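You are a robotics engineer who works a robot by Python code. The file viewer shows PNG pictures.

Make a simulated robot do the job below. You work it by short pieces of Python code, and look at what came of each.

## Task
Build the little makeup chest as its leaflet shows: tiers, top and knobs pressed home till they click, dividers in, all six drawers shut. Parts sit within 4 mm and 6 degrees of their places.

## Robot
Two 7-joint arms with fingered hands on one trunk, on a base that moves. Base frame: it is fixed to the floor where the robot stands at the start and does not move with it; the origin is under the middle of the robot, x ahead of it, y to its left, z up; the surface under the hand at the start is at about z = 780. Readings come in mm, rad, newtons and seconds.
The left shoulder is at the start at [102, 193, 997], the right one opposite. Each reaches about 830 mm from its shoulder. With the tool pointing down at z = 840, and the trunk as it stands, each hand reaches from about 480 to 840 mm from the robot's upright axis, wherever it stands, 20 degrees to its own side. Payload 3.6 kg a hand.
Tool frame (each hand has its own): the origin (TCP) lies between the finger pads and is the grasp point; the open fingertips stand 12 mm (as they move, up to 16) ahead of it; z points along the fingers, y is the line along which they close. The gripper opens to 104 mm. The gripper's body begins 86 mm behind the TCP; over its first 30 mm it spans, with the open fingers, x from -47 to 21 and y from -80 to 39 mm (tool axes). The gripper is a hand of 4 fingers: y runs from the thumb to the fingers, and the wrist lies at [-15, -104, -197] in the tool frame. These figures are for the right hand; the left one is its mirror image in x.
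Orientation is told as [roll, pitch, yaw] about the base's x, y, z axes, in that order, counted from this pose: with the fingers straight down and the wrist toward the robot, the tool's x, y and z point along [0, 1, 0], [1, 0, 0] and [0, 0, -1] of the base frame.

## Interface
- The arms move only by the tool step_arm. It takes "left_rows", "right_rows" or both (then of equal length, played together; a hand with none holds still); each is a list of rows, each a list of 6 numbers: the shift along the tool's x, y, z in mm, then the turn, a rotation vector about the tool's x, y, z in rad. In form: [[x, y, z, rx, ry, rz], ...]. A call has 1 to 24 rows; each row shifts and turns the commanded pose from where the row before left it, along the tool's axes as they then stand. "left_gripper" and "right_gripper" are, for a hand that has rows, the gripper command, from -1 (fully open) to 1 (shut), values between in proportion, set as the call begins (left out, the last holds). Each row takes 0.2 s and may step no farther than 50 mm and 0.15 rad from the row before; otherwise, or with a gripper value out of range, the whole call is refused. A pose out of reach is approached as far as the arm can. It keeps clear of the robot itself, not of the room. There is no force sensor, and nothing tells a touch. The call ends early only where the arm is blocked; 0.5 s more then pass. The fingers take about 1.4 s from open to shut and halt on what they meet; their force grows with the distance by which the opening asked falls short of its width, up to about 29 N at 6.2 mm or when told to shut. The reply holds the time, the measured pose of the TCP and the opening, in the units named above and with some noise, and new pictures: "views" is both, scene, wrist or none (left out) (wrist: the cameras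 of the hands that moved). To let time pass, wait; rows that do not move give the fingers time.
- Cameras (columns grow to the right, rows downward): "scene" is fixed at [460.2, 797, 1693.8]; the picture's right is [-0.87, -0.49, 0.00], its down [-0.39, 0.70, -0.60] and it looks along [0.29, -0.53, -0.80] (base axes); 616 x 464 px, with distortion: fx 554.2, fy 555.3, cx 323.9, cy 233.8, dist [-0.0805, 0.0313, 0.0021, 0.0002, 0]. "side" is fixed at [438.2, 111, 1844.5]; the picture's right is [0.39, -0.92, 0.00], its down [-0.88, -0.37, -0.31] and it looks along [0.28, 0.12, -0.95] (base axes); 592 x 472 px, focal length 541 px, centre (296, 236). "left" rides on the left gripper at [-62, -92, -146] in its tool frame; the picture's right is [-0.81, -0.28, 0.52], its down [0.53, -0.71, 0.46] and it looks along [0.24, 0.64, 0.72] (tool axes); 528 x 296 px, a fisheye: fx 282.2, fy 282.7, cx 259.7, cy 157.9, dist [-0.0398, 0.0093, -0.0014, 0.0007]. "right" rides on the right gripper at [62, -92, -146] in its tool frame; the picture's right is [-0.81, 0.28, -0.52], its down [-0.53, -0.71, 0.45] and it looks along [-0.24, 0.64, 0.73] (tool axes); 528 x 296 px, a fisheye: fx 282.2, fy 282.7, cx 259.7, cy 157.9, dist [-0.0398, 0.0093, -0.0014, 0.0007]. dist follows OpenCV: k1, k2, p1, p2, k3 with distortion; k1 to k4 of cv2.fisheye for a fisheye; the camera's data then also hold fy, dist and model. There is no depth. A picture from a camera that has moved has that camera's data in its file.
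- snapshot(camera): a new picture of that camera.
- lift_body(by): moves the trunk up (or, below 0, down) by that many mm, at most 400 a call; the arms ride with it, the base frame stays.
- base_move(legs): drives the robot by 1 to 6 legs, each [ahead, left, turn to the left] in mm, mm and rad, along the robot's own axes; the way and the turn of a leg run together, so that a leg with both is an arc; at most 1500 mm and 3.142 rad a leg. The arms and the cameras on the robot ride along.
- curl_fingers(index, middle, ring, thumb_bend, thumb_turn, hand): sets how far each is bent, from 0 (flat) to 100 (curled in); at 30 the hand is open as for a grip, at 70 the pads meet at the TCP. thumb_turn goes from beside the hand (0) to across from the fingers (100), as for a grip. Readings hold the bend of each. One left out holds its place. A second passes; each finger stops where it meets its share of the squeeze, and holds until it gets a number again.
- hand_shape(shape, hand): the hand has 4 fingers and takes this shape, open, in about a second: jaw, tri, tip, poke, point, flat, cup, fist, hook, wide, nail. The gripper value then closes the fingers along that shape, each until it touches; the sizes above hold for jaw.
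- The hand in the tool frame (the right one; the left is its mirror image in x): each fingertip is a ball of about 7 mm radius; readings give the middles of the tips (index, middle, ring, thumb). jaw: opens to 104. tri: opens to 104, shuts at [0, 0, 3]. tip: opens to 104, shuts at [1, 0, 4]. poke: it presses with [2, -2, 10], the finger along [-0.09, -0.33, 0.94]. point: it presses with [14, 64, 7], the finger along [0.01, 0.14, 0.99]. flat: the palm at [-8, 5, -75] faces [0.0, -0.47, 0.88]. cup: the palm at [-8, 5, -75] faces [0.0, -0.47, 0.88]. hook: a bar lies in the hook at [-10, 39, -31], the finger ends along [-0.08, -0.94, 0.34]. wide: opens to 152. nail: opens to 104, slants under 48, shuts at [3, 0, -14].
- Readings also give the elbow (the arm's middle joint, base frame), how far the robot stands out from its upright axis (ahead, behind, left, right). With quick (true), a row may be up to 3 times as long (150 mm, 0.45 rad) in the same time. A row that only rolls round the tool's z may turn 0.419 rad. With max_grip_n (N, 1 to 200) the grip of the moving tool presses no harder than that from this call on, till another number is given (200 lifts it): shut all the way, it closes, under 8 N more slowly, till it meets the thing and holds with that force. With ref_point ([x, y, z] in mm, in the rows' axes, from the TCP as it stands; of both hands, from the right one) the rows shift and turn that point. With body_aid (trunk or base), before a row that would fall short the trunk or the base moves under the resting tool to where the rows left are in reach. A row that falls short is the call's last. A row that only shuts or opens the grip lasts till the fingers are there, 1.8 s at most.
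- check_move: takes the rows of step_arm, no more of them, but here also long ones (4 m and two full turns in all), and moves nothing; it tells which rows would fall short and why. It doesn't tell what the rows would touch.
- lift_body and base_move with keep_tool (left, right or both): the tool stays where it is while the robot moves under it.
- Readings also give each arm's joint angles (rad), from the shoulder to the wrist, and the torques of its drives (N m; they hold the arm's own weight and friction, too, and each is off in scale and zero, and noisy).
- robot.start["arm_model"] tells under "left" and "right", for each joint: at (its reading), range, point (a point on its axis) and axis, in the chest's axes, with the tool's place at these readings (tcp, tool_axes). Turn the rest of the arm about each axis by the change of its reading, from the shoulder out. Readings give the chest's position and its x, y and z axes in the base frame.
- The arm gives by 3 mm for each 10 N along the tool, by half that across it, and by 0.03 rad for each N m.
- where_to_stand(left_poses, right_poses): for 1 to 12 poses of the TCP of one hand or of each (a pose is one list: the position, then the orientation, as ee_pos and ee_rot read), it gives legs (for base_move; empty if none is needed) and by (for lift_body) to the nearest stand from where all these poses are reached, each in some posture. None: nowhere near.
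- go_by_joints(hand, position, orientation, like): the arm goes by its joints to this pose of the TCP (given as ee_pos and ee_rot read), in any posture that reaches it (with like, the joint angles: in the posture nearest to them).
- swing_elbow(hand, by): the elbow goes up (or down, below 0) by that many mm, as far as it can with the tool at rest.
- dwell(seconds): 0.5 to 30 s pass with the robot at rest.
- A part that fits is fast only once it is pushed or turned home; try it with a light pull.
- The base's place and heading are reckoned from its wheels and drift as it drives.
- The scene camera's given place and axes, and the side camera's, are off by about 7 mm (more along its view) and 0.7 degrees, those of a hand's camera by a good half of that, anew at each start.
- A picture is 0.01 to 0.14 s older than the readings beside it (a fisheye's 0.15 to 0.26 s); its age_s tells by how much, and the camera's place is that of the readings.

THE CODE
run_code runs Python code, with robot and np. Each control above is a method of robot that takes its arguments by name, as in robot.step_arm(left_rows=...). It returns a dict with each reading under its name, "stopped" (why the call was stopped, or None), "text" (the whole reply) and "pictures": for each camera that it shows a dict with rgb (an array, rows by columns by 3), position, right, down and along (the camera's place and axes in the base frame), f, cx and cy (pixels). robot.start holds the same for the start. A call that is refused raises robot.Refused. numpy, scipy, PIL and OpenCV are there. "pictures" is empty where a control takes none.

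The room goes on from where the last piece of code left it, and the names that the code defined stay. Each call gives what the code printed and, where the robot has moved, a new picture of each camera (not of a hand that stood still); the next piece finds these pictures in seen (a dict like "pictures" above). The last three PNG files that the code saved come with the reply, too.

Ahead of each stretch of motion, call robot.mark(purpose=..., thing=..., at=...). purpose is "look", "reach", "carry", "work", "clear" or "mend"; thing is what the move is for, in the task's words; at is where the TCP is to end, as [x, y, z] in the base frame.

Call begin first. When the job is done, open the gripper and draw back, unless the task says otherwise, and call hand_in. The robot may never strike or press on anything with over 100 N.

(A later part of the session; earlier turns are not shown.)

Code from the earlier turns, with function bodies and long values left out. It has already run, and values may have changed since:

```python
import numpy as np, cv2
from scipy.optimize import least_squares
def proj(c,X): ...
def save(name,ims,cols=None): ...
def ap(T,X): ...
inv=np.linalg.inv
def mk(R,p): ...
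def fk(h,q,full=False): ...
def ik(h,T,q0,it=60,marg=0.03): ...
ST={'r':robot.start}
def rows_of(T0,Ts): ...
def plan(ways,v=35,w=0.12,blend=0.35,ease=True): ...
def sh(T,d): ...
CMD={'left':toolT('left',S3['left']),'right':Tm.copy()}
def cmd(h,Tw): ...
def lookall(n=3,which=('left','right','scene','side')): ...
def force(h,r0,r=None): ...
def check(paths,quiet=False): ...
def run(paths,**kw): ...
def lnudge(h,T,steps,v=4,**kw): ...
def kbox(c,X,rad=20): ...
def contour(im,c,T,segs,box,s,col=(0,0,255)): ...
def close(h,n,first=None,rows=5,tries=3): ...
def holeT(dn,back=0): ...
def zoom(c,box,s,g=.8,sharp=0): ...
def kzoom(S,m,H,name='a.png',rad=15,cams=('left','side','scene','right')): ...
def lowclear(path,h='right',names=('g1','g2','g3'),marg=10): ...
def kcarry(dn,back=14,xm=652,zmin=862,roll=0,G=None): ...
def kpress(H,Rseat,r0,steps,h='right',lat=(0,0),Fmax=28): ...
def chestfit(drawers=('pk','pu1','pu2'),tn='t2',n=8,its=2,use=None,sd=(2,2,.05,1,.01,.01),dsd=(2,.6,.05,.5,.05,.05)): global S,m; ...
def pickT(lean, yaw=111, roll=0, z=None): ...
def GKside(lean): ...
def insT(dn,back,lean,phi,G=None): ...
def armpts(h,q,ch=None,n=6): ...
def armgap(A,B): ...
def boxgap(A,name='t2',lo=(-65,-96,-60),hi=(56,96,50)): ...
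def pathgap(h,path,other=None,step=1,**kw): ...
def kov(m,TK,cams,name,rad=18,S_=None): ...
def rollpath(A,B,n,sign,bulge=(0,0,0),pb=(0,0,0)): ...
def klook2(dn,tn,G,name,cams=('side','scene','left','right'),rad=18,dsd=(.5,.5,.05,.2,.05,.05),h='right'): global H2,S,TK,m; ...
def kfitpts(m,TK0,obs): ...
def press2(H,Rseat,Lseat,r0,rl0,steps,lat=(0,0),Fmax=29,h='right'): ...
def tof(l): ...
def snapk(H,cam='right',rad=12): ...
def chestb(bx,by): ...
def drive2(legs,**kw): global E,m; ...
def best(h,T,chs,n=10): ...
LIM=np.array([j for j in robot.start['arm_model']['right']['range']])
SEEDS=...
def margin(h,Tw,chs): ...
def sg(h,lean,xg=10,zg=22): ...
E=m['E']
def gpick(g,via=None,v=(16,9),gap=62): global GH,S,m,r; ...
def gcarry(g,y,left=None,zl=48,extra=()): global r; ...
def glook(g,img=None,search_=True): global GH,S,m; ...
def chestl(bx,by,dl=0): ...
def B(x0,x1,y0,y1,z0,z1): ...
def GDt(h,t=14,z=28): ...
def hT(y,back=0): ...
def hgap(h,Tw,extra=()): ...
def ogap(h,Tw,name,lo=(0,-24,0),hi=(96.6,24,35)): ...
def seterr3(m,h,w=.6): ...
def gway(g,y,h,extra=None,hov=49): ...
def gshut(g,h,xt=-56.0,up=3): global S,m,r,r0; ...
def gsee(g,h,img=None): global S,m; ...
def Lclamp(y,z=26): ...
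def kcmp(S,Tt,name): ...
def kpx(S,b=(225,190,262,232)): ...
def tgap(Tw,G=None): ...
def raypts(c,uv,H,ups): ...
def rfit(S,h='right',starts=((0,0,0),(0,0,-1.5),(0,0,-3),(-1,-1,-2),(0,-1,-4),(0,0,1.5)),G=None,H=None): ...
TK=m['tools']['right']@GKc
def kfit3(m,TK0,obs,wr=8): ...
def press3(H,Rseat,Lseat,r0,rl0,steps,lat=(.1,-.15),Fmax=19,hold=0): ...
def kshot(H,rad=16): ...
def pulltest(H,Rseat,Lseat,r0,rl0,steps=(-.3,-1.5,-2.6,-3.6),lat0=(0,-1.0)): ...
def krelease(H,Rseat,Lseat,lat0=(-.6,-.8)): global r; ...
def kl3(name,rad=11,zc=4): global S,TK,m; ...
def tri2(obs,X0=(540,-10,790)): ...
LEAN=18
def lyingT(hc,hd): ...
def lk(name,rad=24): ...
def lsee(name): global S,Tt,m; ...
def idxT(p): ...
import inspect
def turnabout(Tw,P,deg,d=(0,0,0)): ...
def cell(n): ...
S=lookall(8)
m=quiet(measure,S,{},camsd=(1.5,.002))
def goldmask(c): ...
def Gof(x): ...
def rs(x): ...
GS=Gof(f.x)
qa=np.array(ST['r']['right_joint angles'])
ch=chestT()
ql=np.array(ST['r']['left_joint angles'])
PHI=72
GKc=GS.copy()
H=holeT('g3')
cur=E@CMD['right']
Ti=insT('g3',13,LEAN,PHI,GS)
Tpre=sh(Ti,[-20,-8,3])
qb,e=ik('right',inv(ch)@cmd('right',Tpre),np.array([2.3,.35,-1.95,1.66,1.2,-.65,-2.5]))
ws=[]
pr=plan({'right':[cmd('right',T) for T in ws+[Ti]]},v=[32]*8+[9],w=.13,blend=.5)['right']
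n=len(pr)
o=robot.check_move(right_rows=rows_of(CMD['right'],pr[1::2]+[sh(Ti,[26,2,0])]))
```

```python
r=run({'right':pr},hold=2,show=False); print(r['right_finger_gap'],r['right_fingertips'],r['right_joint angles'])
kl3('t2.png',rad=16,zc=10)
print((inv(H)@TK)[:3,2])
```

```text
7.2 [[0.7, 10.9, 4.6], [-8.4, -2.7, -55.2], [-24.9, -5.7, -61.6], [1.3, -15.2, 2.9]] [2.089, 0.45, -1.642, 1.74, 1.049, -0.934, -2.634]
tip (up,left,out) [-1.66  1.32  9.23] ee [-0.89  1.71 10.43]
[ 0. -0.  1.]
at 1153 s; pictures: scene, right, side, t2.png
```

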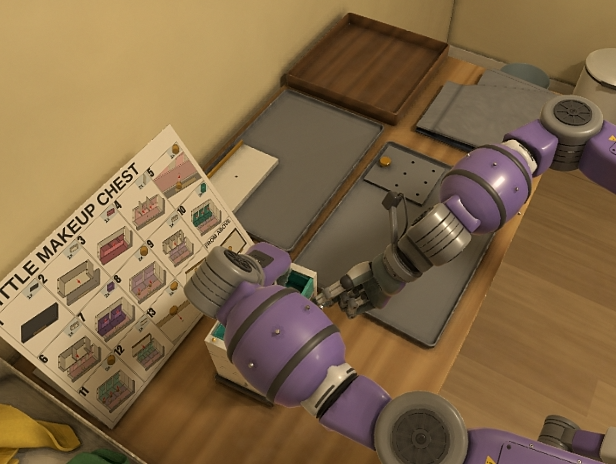

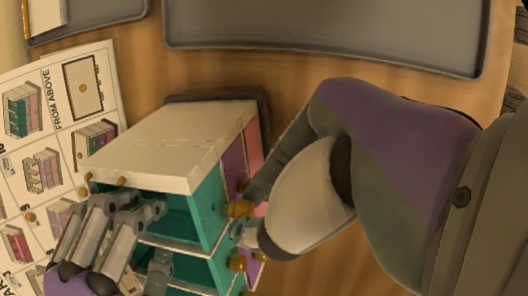

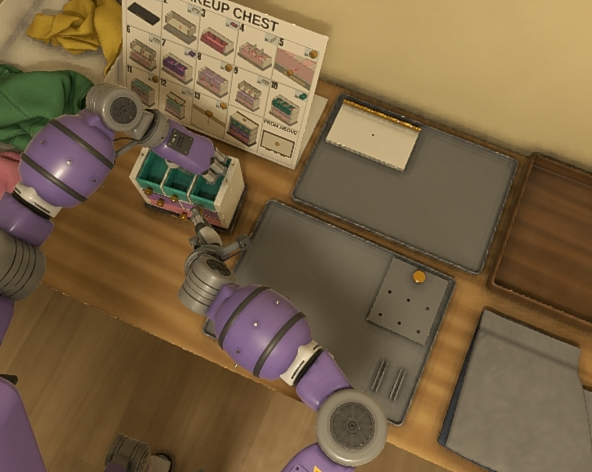

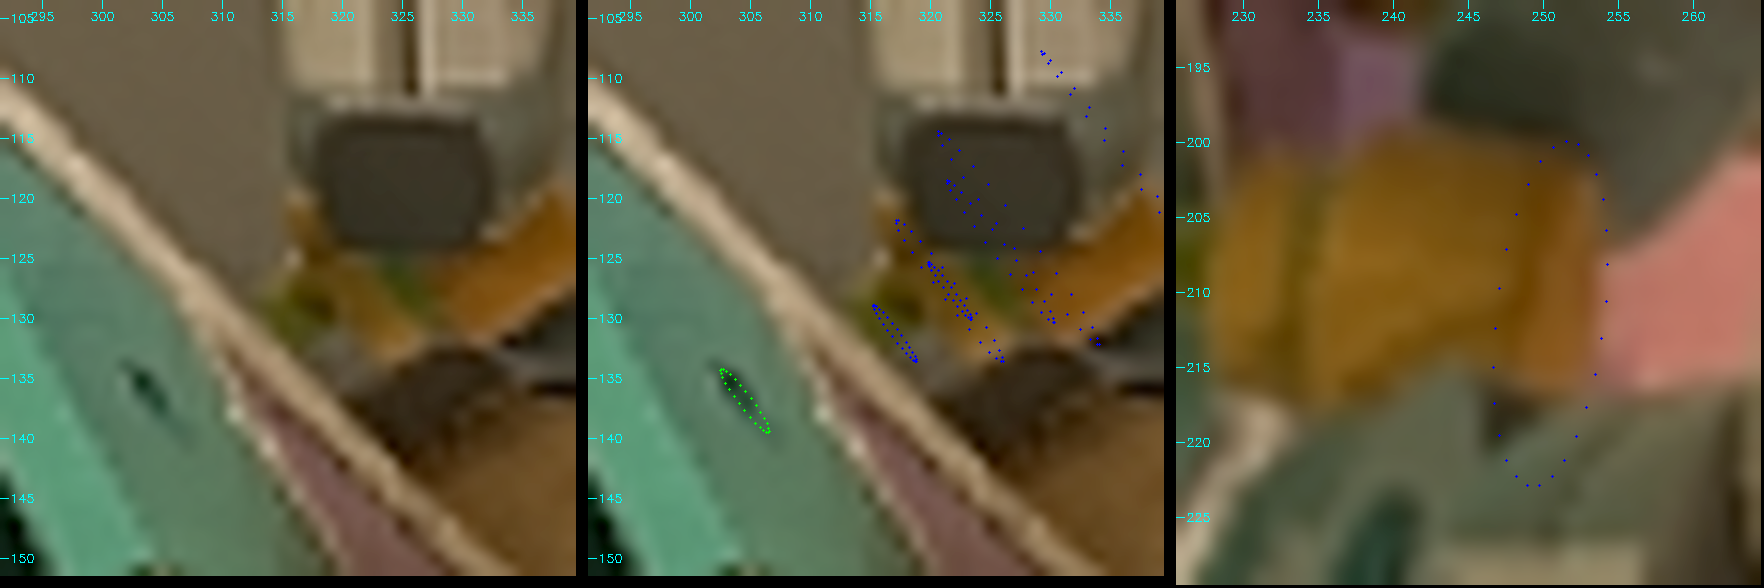

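```python
def kboth(name,rad=17,zc=5,G=None):
    TK_=m['tools']['right']@(GKc if G is None else G); ims=[];ims2=[]
    for k in('right','left'):
        c=m['cams'][k]; b=kbox(c,ap(H,[0,0,zc]),rad); s_=int(640/(b[2]-b[0])); im=zoom(S[k],b,s_,.7,.5); ims.append(im.copy())
        contour(im,c,TK_,[(-4,2,0,2),(0,5,3.7,5),(5,7.3,12.8,7.3)],b,s_); contour(im,c,H,[(0,2.25,0,2.25)],b,s_,(0,255,0)); ims2.append(im)
    save(name,ims+ims2,2)
kboth('t1.png',19,10)
```

```text
at 1153 s; pictures: t1.png
```

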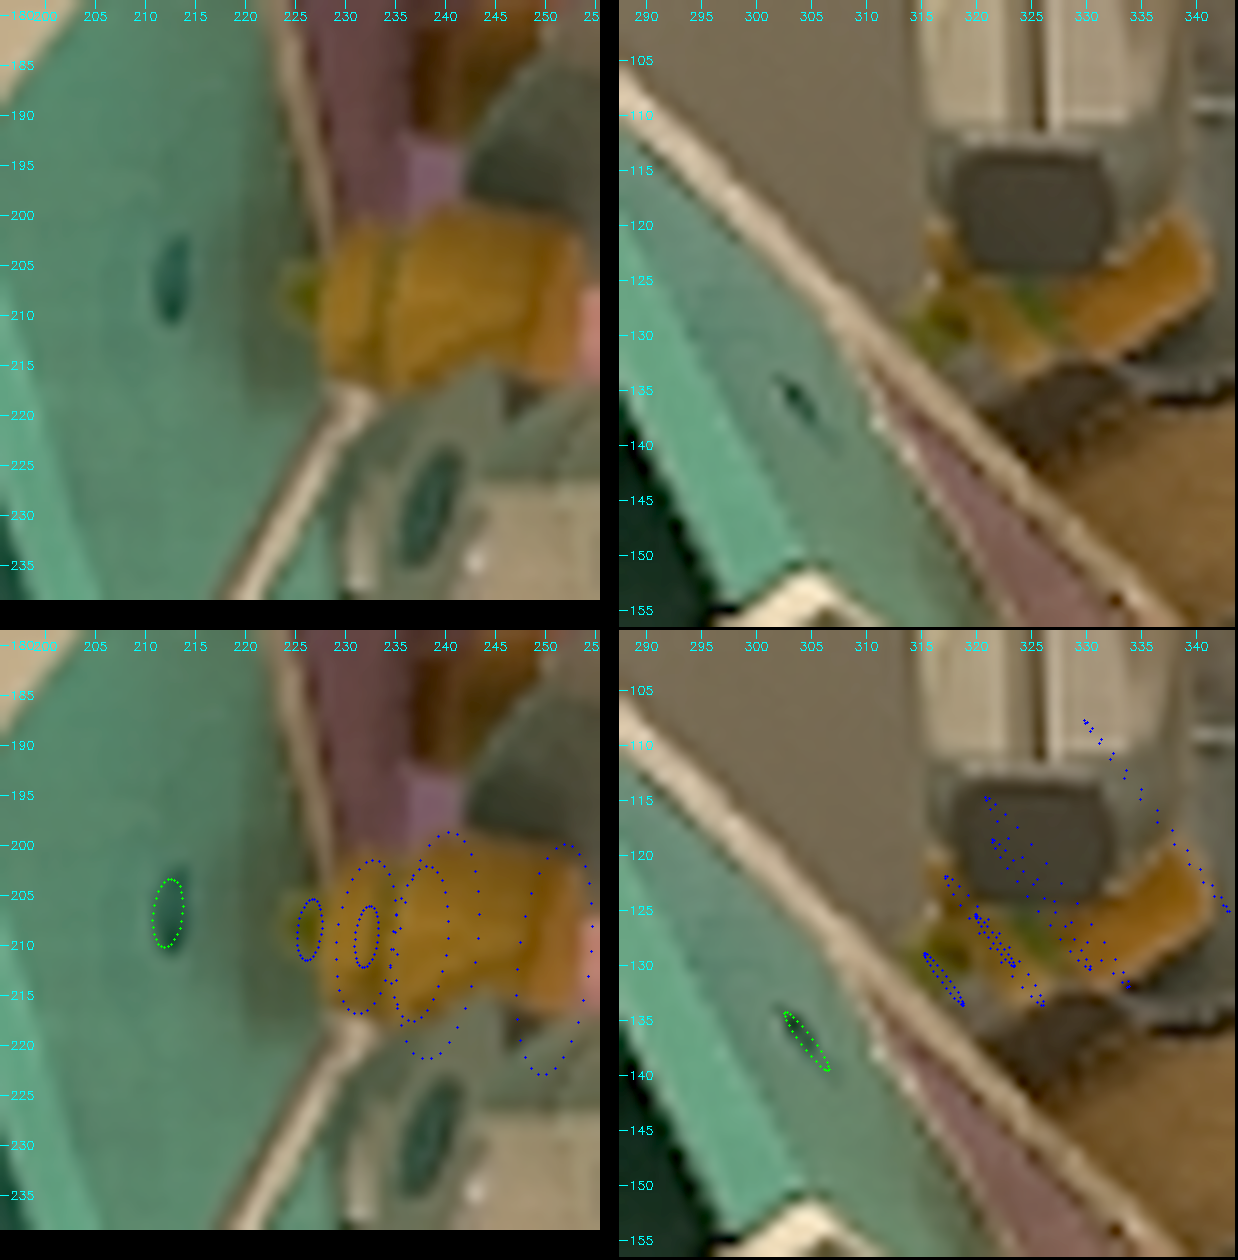

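```python
obs=[('right',-4,[225.0,208.2],1),('right',0,[231.0,209.2],1),('right',12.8,[250.3,211.3],.7),('left',-4,[315.3,131.1],1),('left',0,[319.9,127.3],1),('left',12.8,[335.0,116.3],.6)]
TKn=kfit3(m,TK,obs); print('tip',ap(inv(H)@TKn,[0,0,-4]).round(2),'axis',(inv(H)@TKn)[:3,2].round(3))
def tri_(obs):
    f=least_squares(lambda x:np.concatenate([np.ravel(proj(m['cams'][k],ap(H,x)[None]))-uv for k,uv in obs]),np.zeros(3)); return f.x.round(2),f.fun.round(2)
print('hole',tri_([('right',[212.6,206.5]),('left',[303.9,136.2])]))
print('tip',tri_([('right',[225.0,208.2]),('left',[315.3,131.1])]))
for k in('right','left'): 
    d=inv(H)[:3,:3]@(H[:3,3]-np.array(m['cams'][k]['position'],float)); print(k,(d/np.linalg.norm(d)).round(2),np.linalg.norm(d).round())
```

```text
res [ 0.   0.1 -0.2 -0.2 -0.4 -0.   0.2 -0.3  0.3  0.1  0.1 -0.  -0.1  0.1 -0.1 -0.1 -0.1]
tip [-1.    0.74  8.55] axis [-0.01  0.01  1.  ]
hole (array([ 0.27, -0.52,  0.15]), array([-0.39, -0.01,  0.4 , -0.09]))
tip (array([-1.12,  0.75,  8.4 ]), array([-0.12, -0.01,  0.13, -0.03]))
right [-0.68  0.6  -0.43] 185.0
left [-0.75 -0.64 -0.16] 194.0
at 1153 s; pictures: none, as the robot has not moved
```

```python
GKc=inv(m['tools']['right'])@TKn
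H=H@mk(np.eye(3),[.2,-.4,0])
robot.mark(purpose='work',thing='press the small knob into the right green drawer',at=(E@CMD['right']@mk(np.eye(3),[0,0,0]))[:3,3].round().tolist())
r=lnudge('right',H,[[1.3,-1.2,-6.3]],v=2.5,hold=2,show=False); r0=r
kl3('t2.png'); kboth('t1.png',14,4)
```

```text
tip (up,left,out) [-0.17 -0.15  2.25] ee [-0.23 -0.29  4.18]
at 1154 s; pictures: scene, right, side, t2.png, t1.png
```

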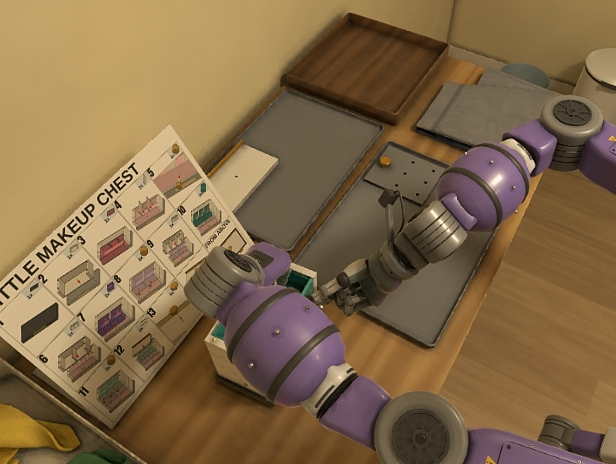

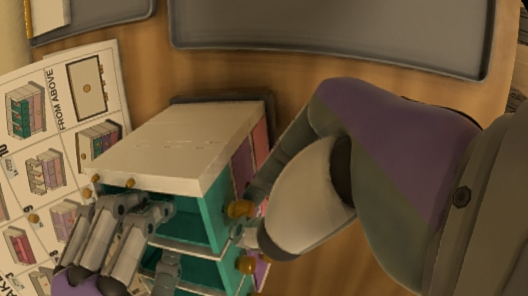

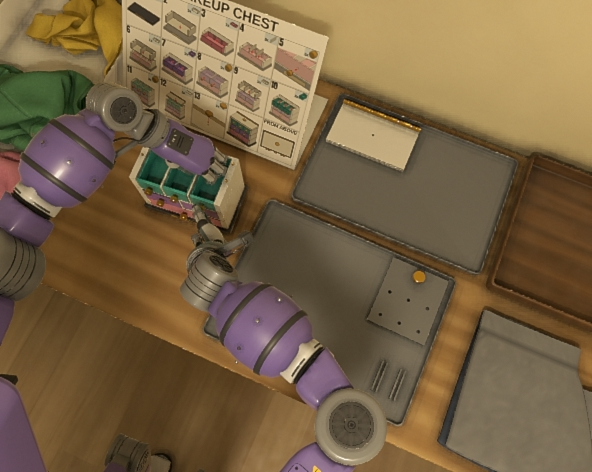

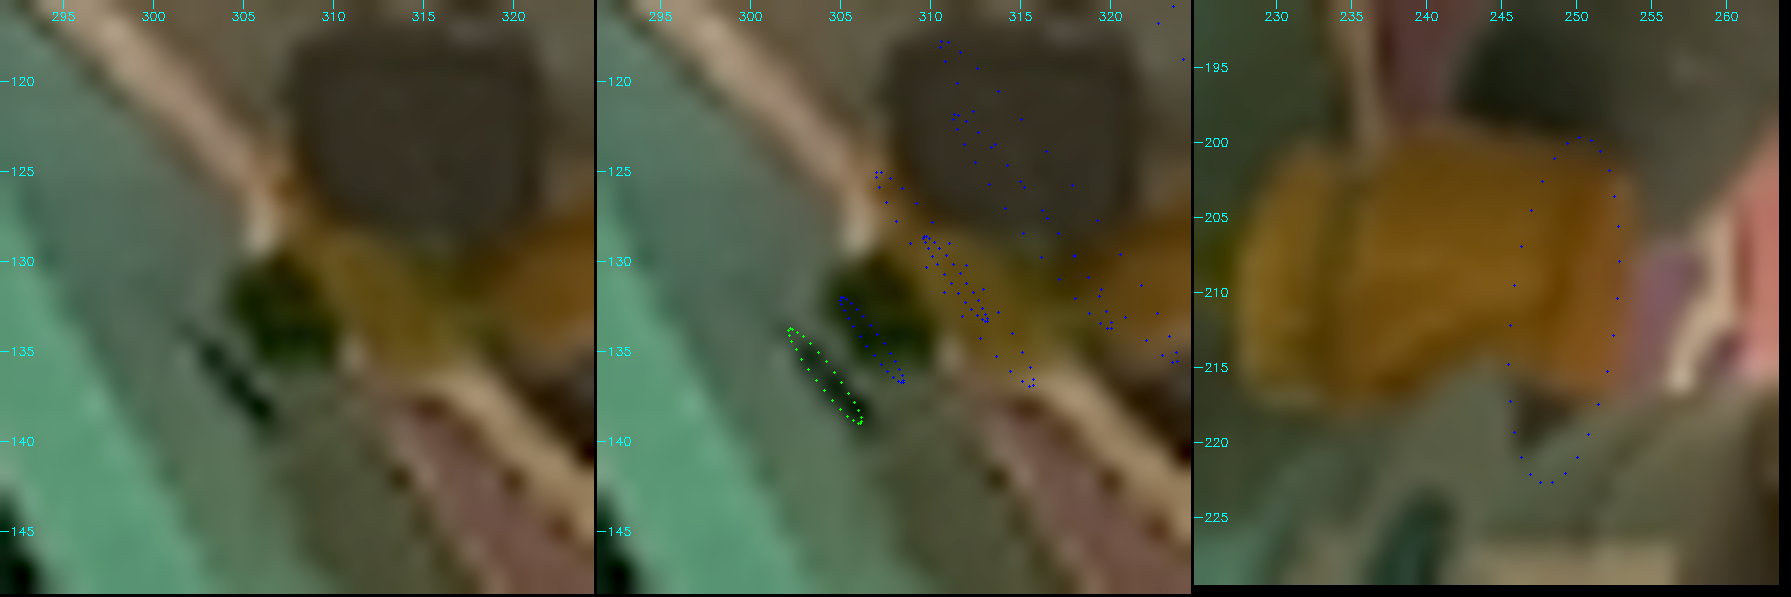

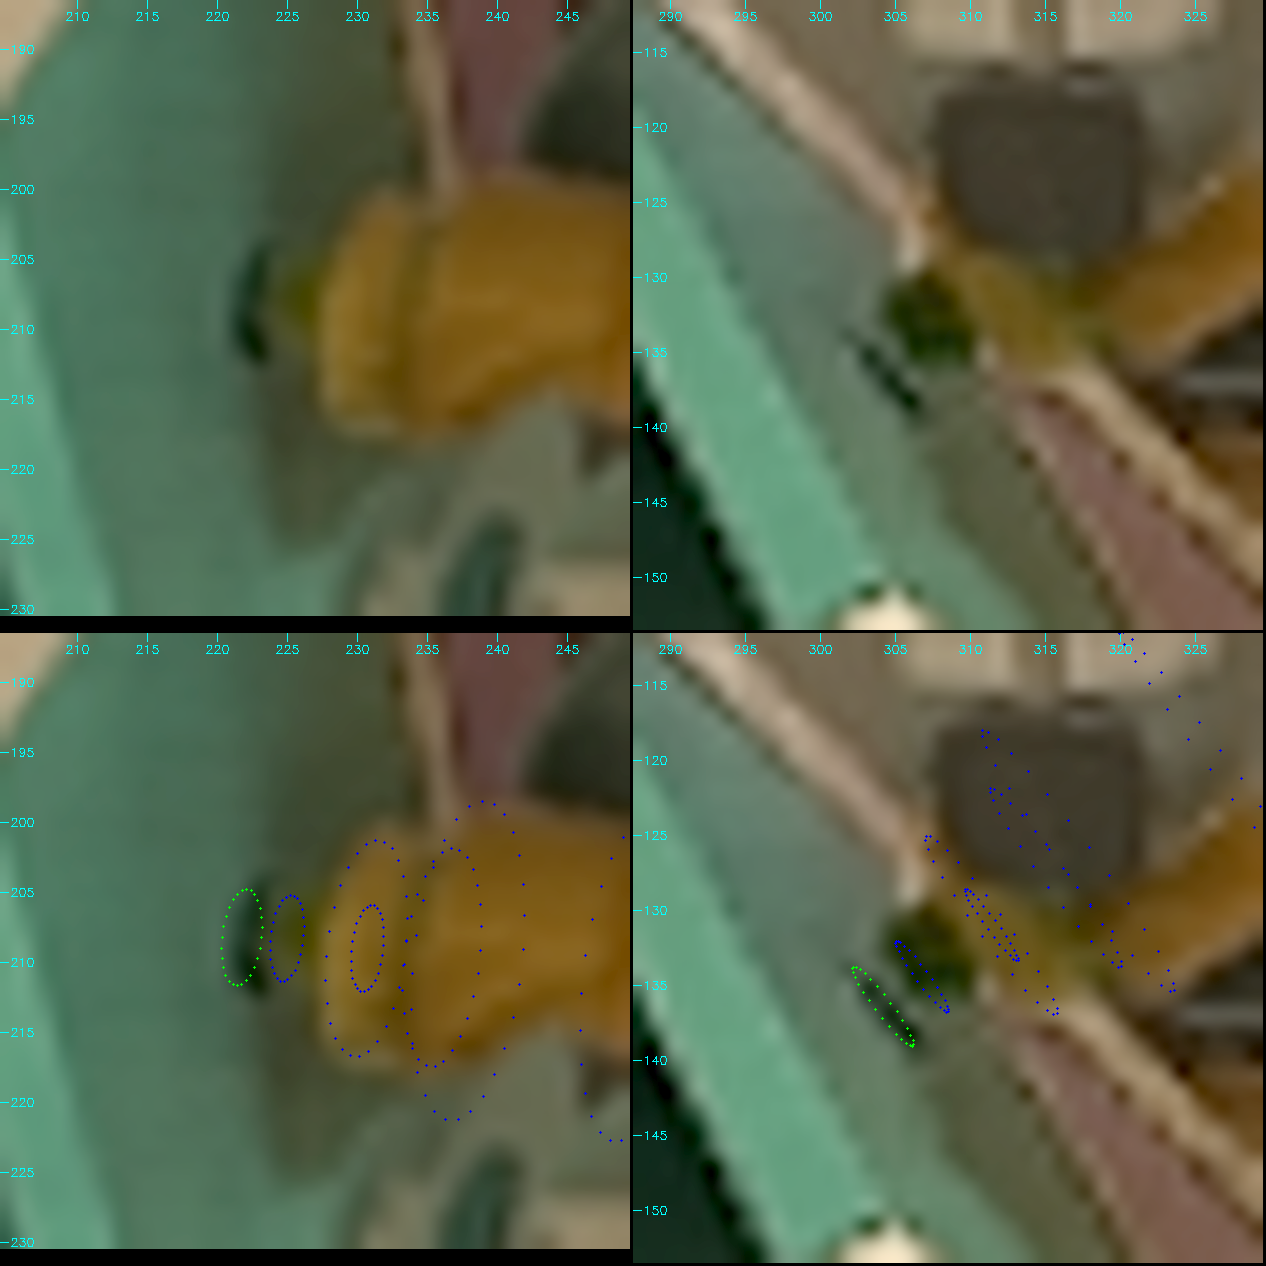

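```python
h_,_=tri_([('right',[222.6,208.2]),('left',[304.4,136.6])]); t_,res=tri_([('right',[224.9,208.2]),('left',[306.4,133.8])]); print(h_,t_,res,t_-h_)
```

```text
[-0.28  0.13  0.22] [ 0.14 -0.52  2.33] [-0.06 -0.    0.06 -0.02] [ 0.42 -0.65  2.11]
at 1154 s; pictures: none, as the robot has not moved
```

```python
r=lnudge('right',H,[[-.25,.55,-1.2],[-.25,.55,-4.6]],v=1.2,hold=2,show=False); print(force('right',r0),r['right_fingertips'])
kl3('t2.png'); kboth('t1.png',14,4)
```

```text
[-0.13 -0.43  1.32] [[1.0, 10.9, 5.0], [-8.4, -2.7, -55.2], [-24.9, -5.7, -61.6], [1.3, -15.2, 2.9]]
tip (up,left,out) [-0.66  0.83 -2.13] ee [ 0.86 -1.55 -1.03]
at 1156 s; pictures: scene, right, side, t2.png, t1.png
```

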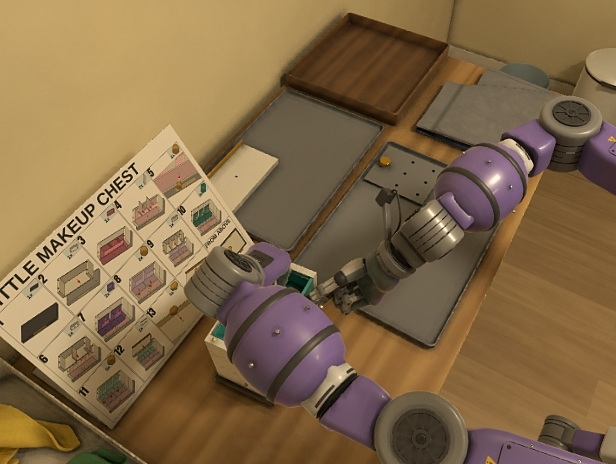

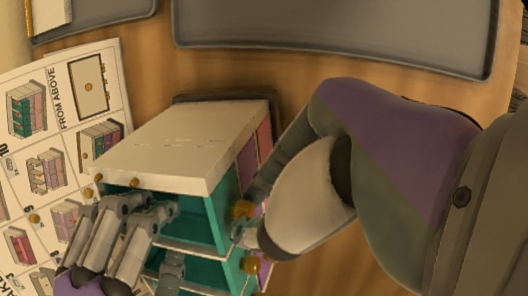

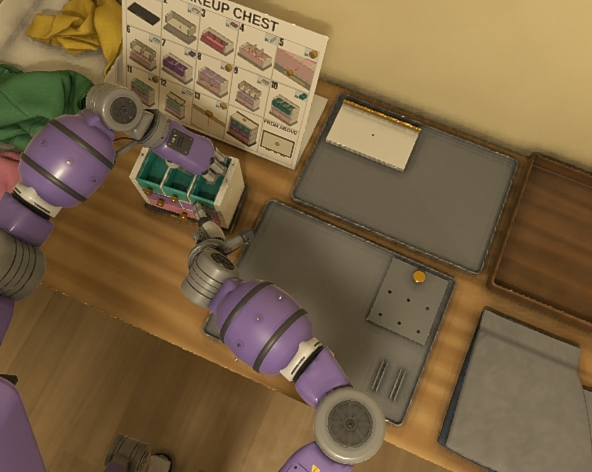

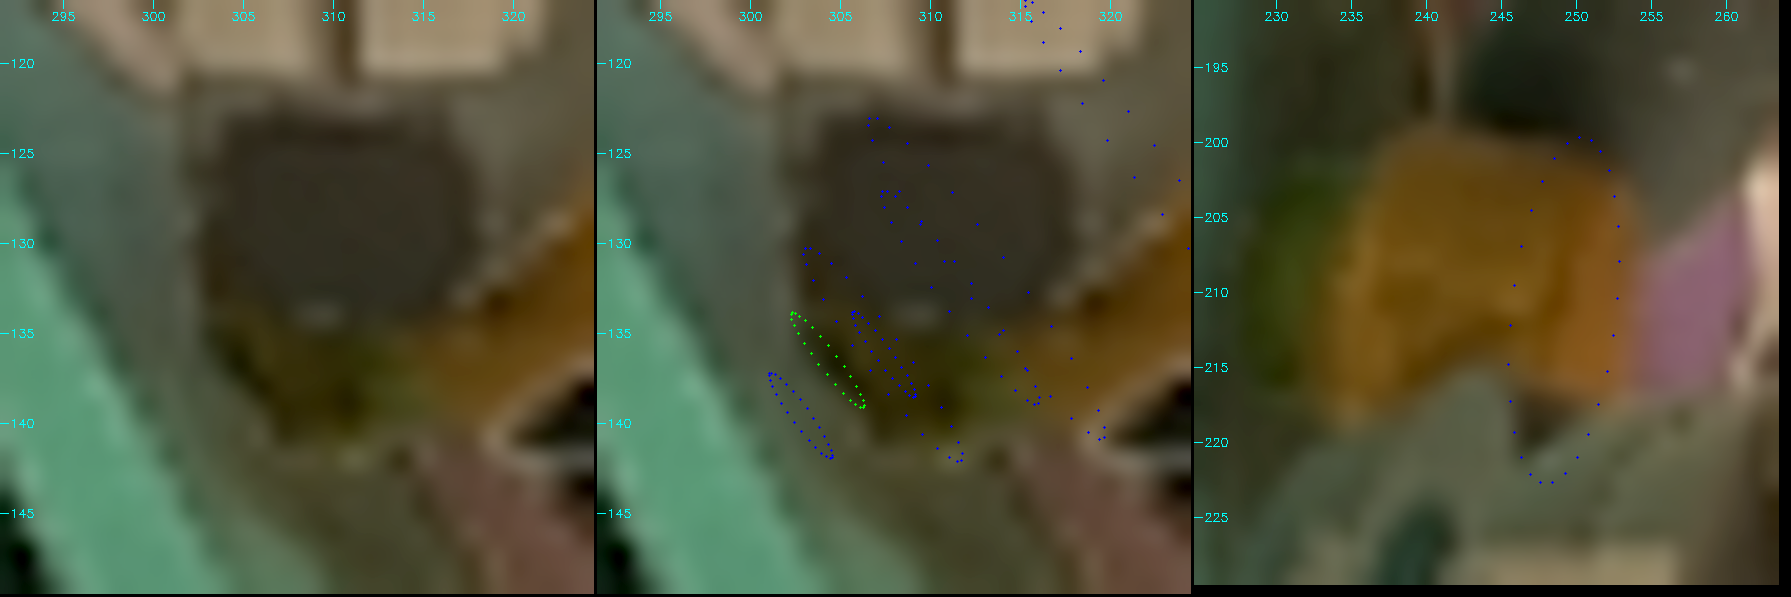

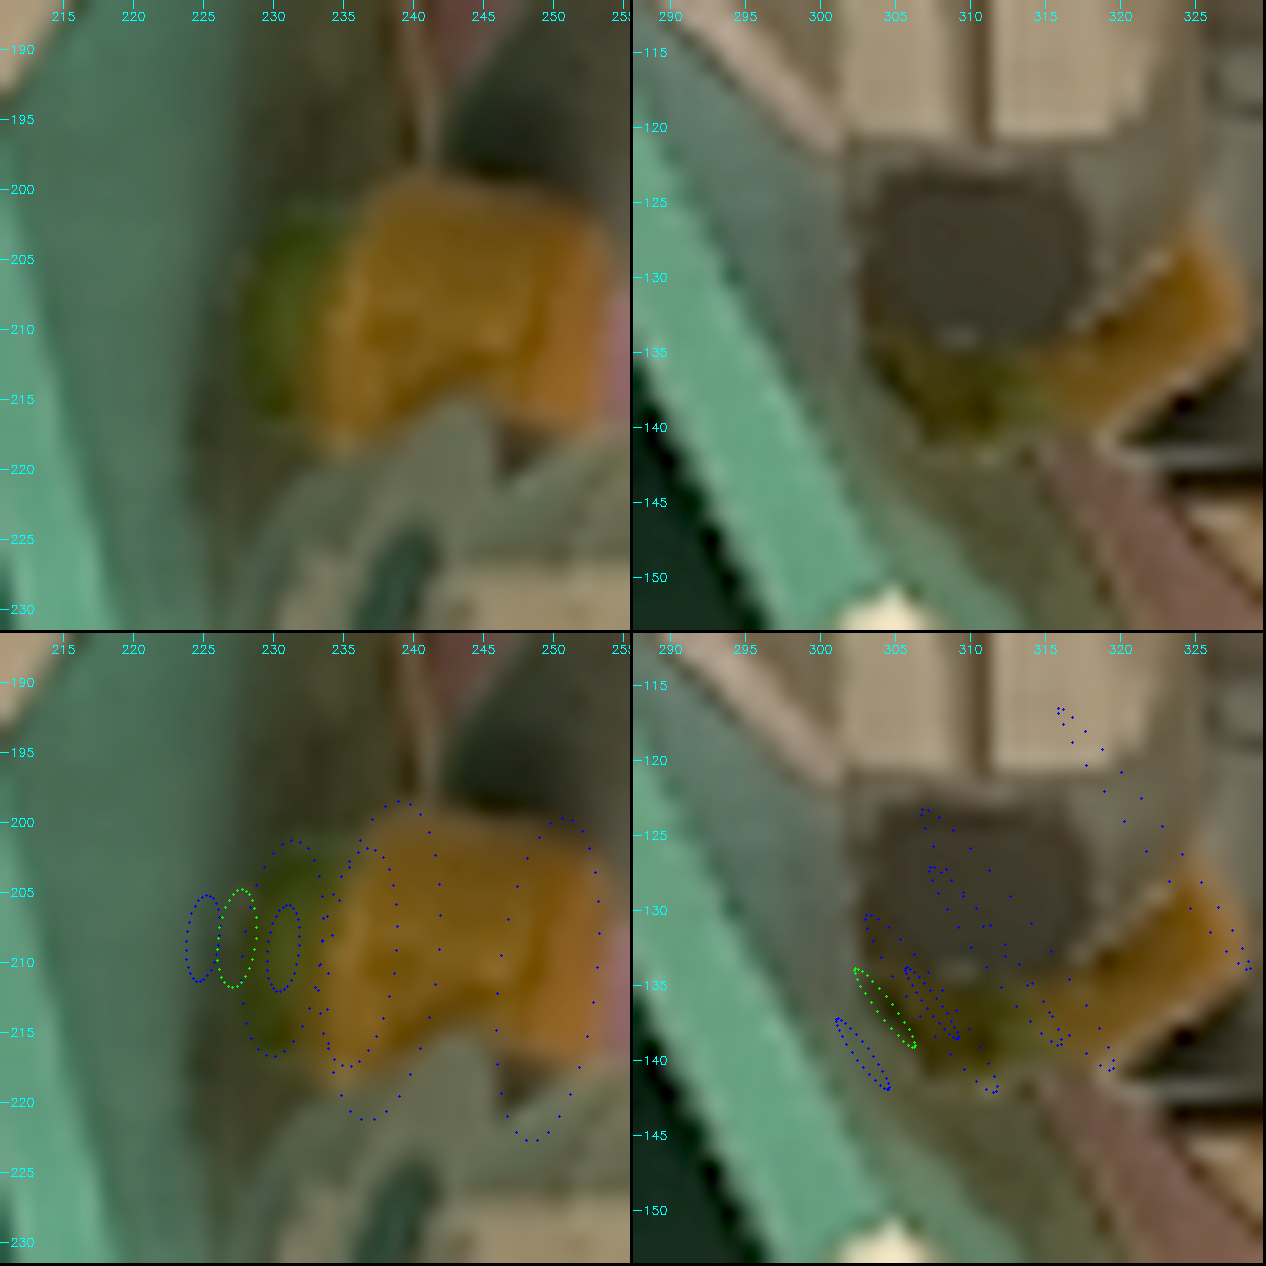

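```python
print(ap(inv(GKc),np.array(r['right_fingertips'])[[0,3]]).round(1))
rl0=ST['r']; r=close('left',12,rows=4); Lseat=CMD['left'].copy(); Rseat=sh(CMD['right'],inv(E)[:3,:3]@H[:3,:3]@np.array([0,-.2,-.8]))
r=press3(H,Rseat,Lseat,r0,rl0,((3.5,1,5,10),),lat=(0,0),Fmax=19.3)
S=lookall(3); kzoom(S,m,H,'a.png',rad=16,cams=('left','right'))
```

```text
[[  2.2  12.2   9.7]
 [  0.5 -13.9   9.4]]
gap 3.7 [[-6.6, 7.3, 4.5], [10.6, 7.9, 5.0], [27.1, 8.9, 0.2], [-0.6, -10.6, 3.5]]
a 3.5 F [ 3.5 -2.8  1.8] L [-2.2  2.4 -6.6] tcp [-0.9 -0.6 13.2] gap 8.1 [1.1, 9.6, 3.7] [0.7, -14.3, 2.4] Lgap 3.6
at 1159 s; pictures: scene, left, side, a.png
```

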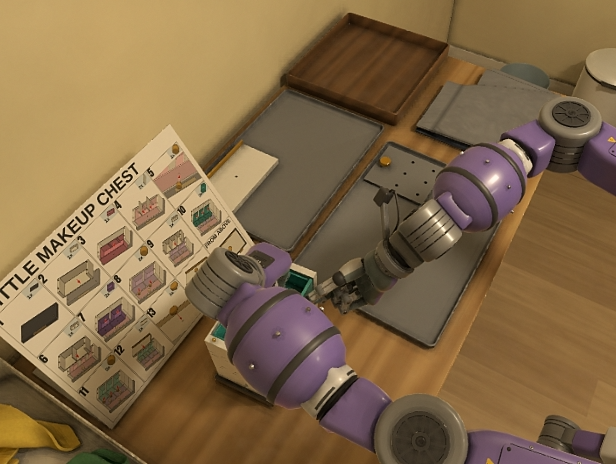

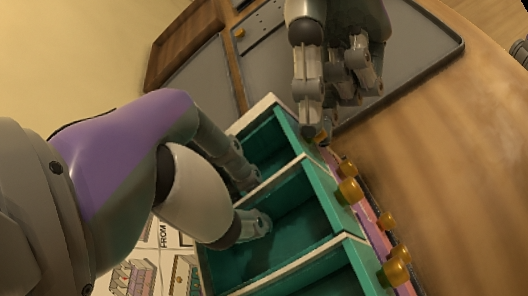

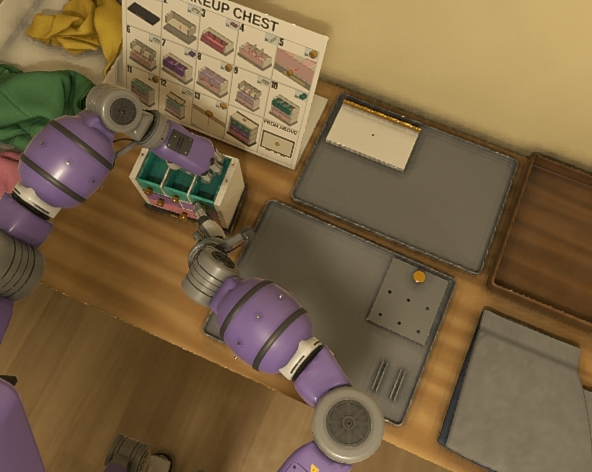

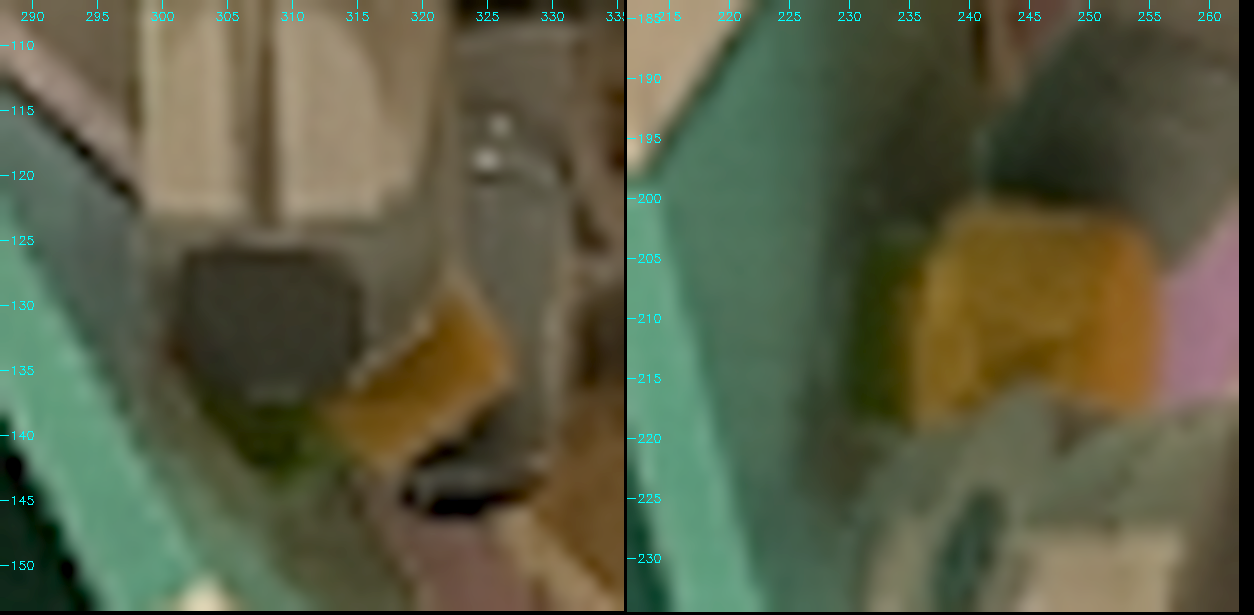

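```python
r=press3(H,Rseat,Lseat,r0,rl0,((6.3,2.8,8,16),(9,4.5,10,None)),lat=(-.03,.1),Fmax=19.3)
S=lookall(3); kzoom(S,m,H,'b.png',rad=16,cams=('left','right'))
```

```text
a 6.3 F [ 9.3 -1.1  1.2] L [-8.5  2.1 -9.1] tcp [-1.1 -0.1 12.6] gap 6.9 [2.1, 10.1, 3.2] [0.7, -14.3, 2.4] Lgap 4.0
a 9 F [13.1  0.3  1. ] L [-10.8   1.5 -11.1] tcp [-0.3  0.4 13.1] gap 6.9 [2.1, 10.1, 3.2] [-2.1, -13.4, 2.4] Lgap 3.6
at 1160 s; pictures: scene, side, b.png
```

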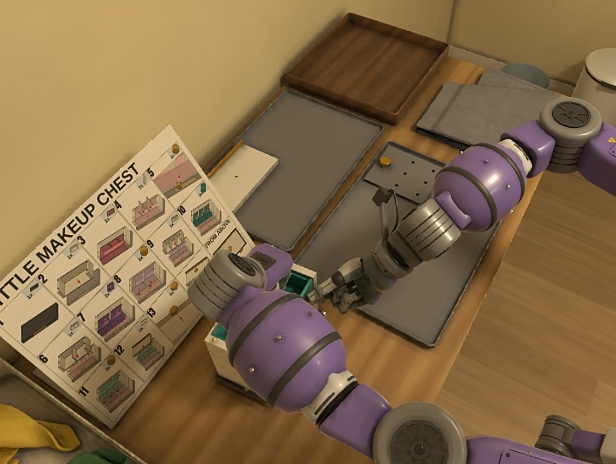

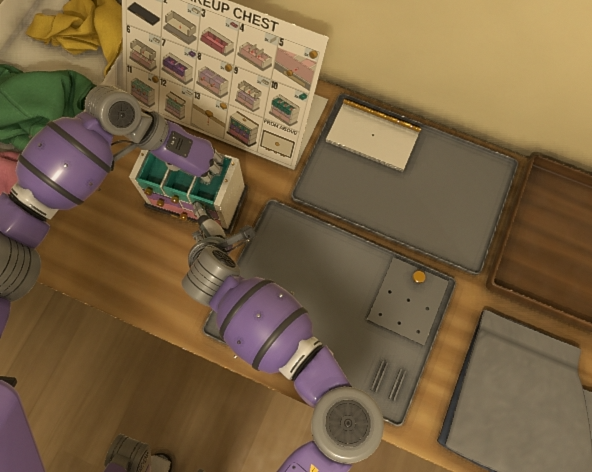

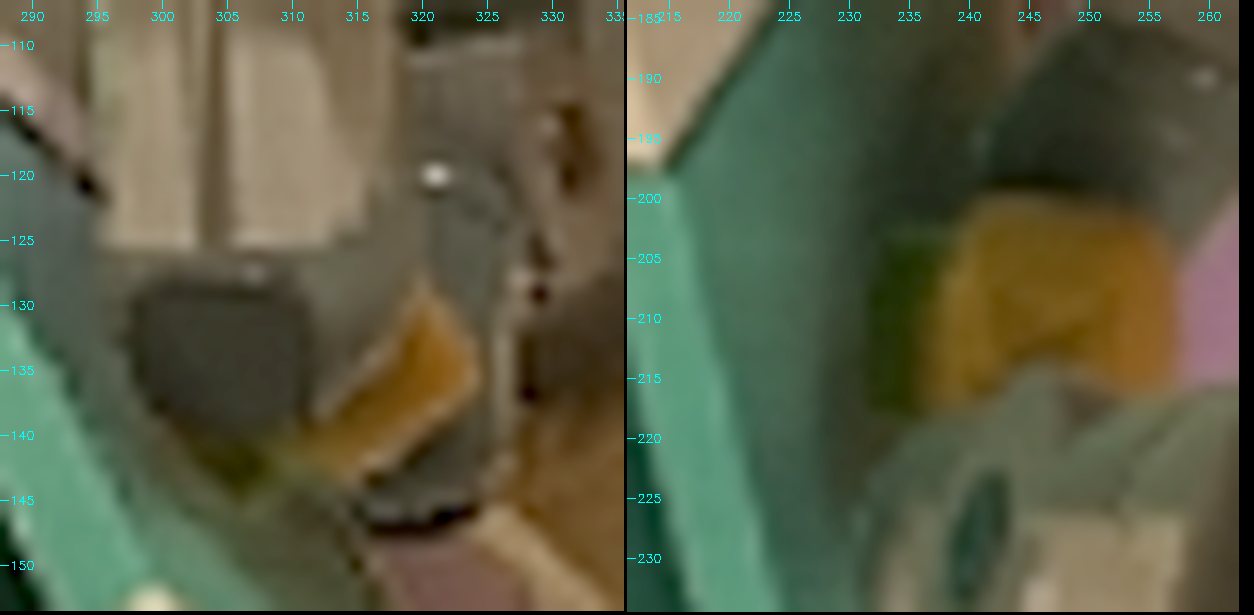

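```python
r=press3(H,Rseat,Lseat,r0,rl0,((11.7,6.5,11,None),(13.7,8,11,None),(15.2,9,11,None)),lat=(-.05,.07),Fmax=19.3)
S=lookall(3); kzoom(S,m,H,'a.png',rad=16,cams=('left','right'))
r=press3(H,Rseat,Lseat,r0,rl0,((6,3,8,None),(2.5,1,5,10)),lat=(-.05,.07),Fmax=40)
im0=kshot(H); S0=lookall(3,('right',))
save('t1.png',[im0],1)
```

```text
a 11.7 F [16.7  2.3 -0.2] L [-13.4   1.5 -10.7] tcp [ 0.1  1.7 11.4] gap 7.1 [1.2, 9.9, 4.0] [-1.8, -14.4, 2.0] Lgap 3.7
a 13.7 F [20.4  3.2 -0.7] L [-15.    1.2  -9.1] tcp [ 0.   1.8 11.2] gap 7.1 [0.5, 8.4, 4.3] [-2.8, -13.7, 1.3] Lgap 3.4
a 6 F [ 4.2 -1.1  2.1] L [-1.2  0.4 -8.5] tcp [-0.9  0.7 12.7] gap 7.4 [0.5, 8.4, 4.3] [-0.9, -14.2, 2.9] Lgap 3.4
a 2.5 F [ 0.9 -2.1  2.3] L [ 2.3  2.2 -5.5] tcp [-1.2  0.1 11.7] gap 6.4 [1.0, 10.4, 4.8] [-1.6, -13.9, 2.9] Lgap 3.1
at 1164 s; pictures: scene, side, a.png, t1.png
```

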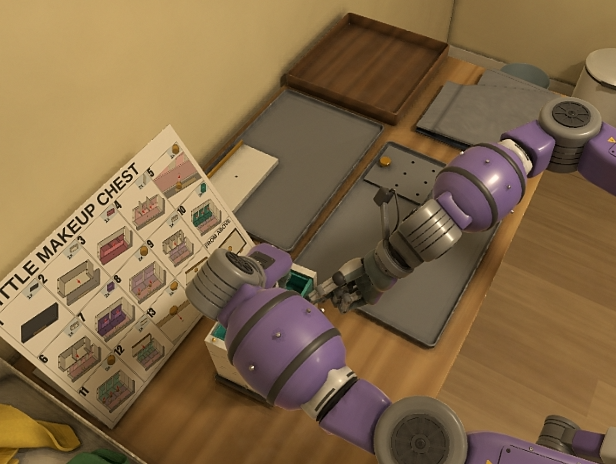

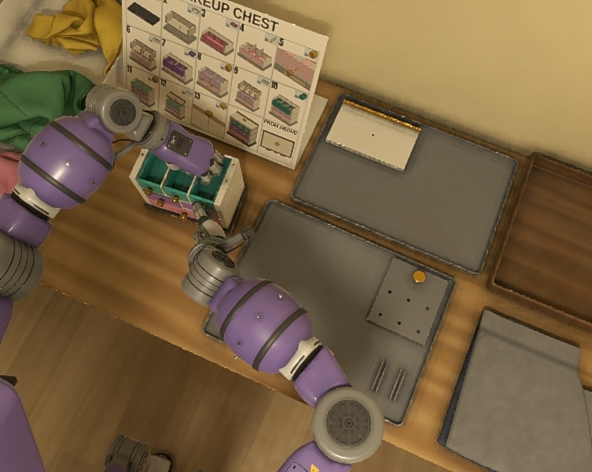

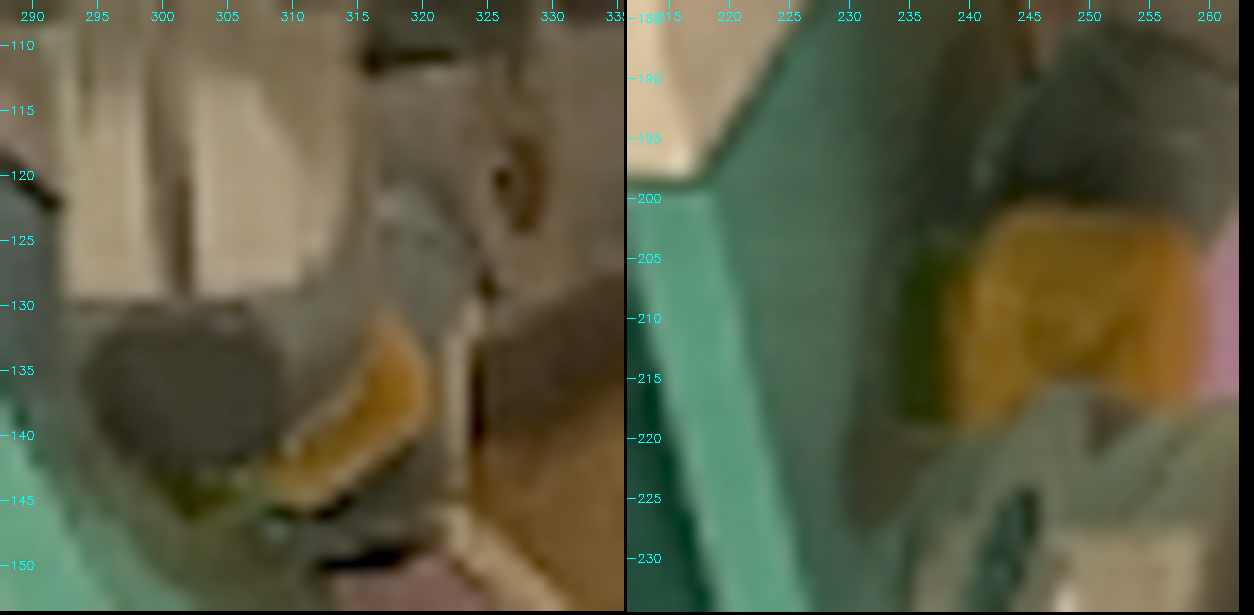

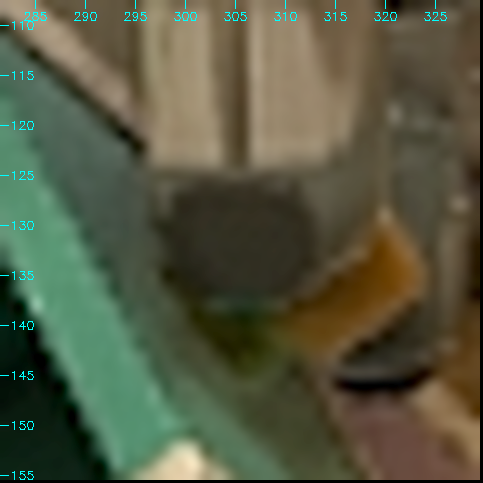

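```python
robot.mark(purpose='work',thing='try the knob of the right green drawer with a light pull',at=(E@CMD['right'])[:3,3].round().tolist())
r=pulltest(H,Rseat,Lseat,r0,rl0,steps=(.6,-.6,-1.7,-2.7),lat0=(-.8,1.0))
save('t2.png',[im0,kshot(H)],2)
```

```text
a 0.6 F [-4.8 -2.   4.3] L [ 4.3  0.7 -5.3] tcp [-1.2  0.2 12.9] gap 7.2 [1.0, 10.4, 4.8] [-0.9, -13.8, 2.6] Lgap 3.9
at 1165 s; pictures: scene, side, t2.png
```

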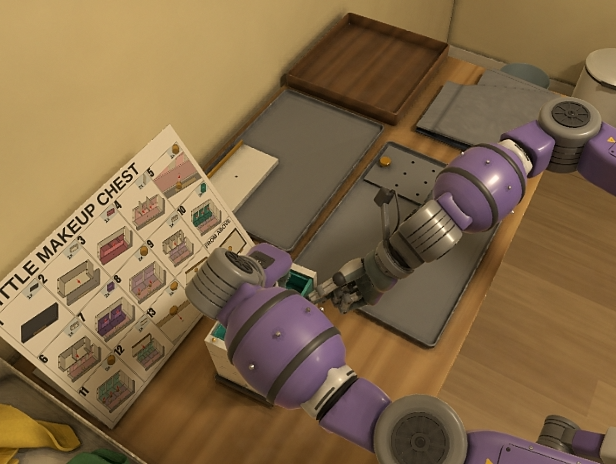

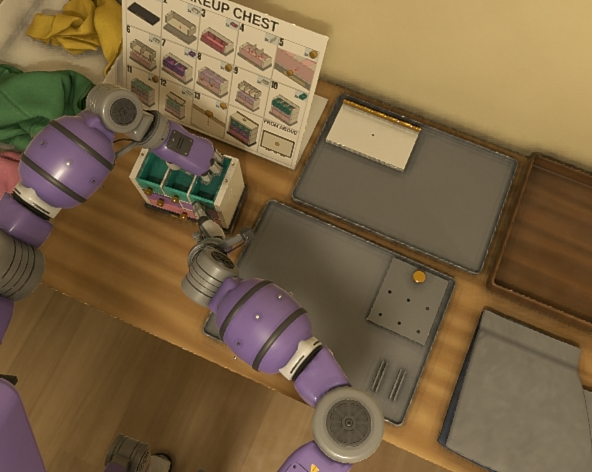

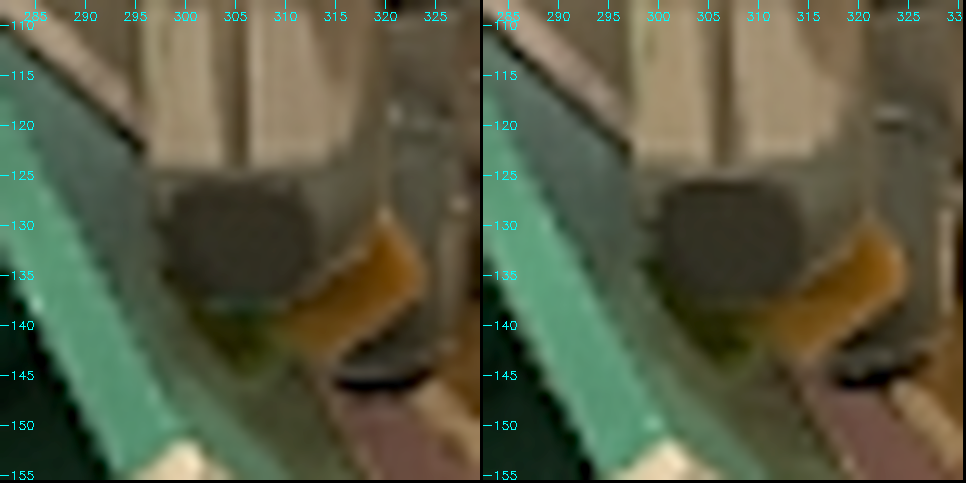

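```python
Rs=sh(Rseat,inv(E)[:3,:3]@H[:3,:3]@np.array([-2.6,1.9,0]))
r=press3(H,Rs,Lseat,r0,rl0,((.3,.5,4,None),),lat=(0,0),Fmax=40,hold=1)
S1=lookall(4,('right',))
save('t1.png',[im0,kshot(H),zoom(S0['right'],(215,185,265,235),10,.7,.5),zoom(S1['right'],(215,185,265,235),10,.7,.5)],2)
```

```text
a 0.3 F [-5.3 -0.7  1.6] L [ 4.3  0.4 -5.3] tcp [-2.  -0.  13.5] gap 7.2 [0.6, 8.7, 4.7] [-1.6, -15.3, 2.7] Lgap 3.8
at 1165 s; pictures: scene, side, t1.png
```

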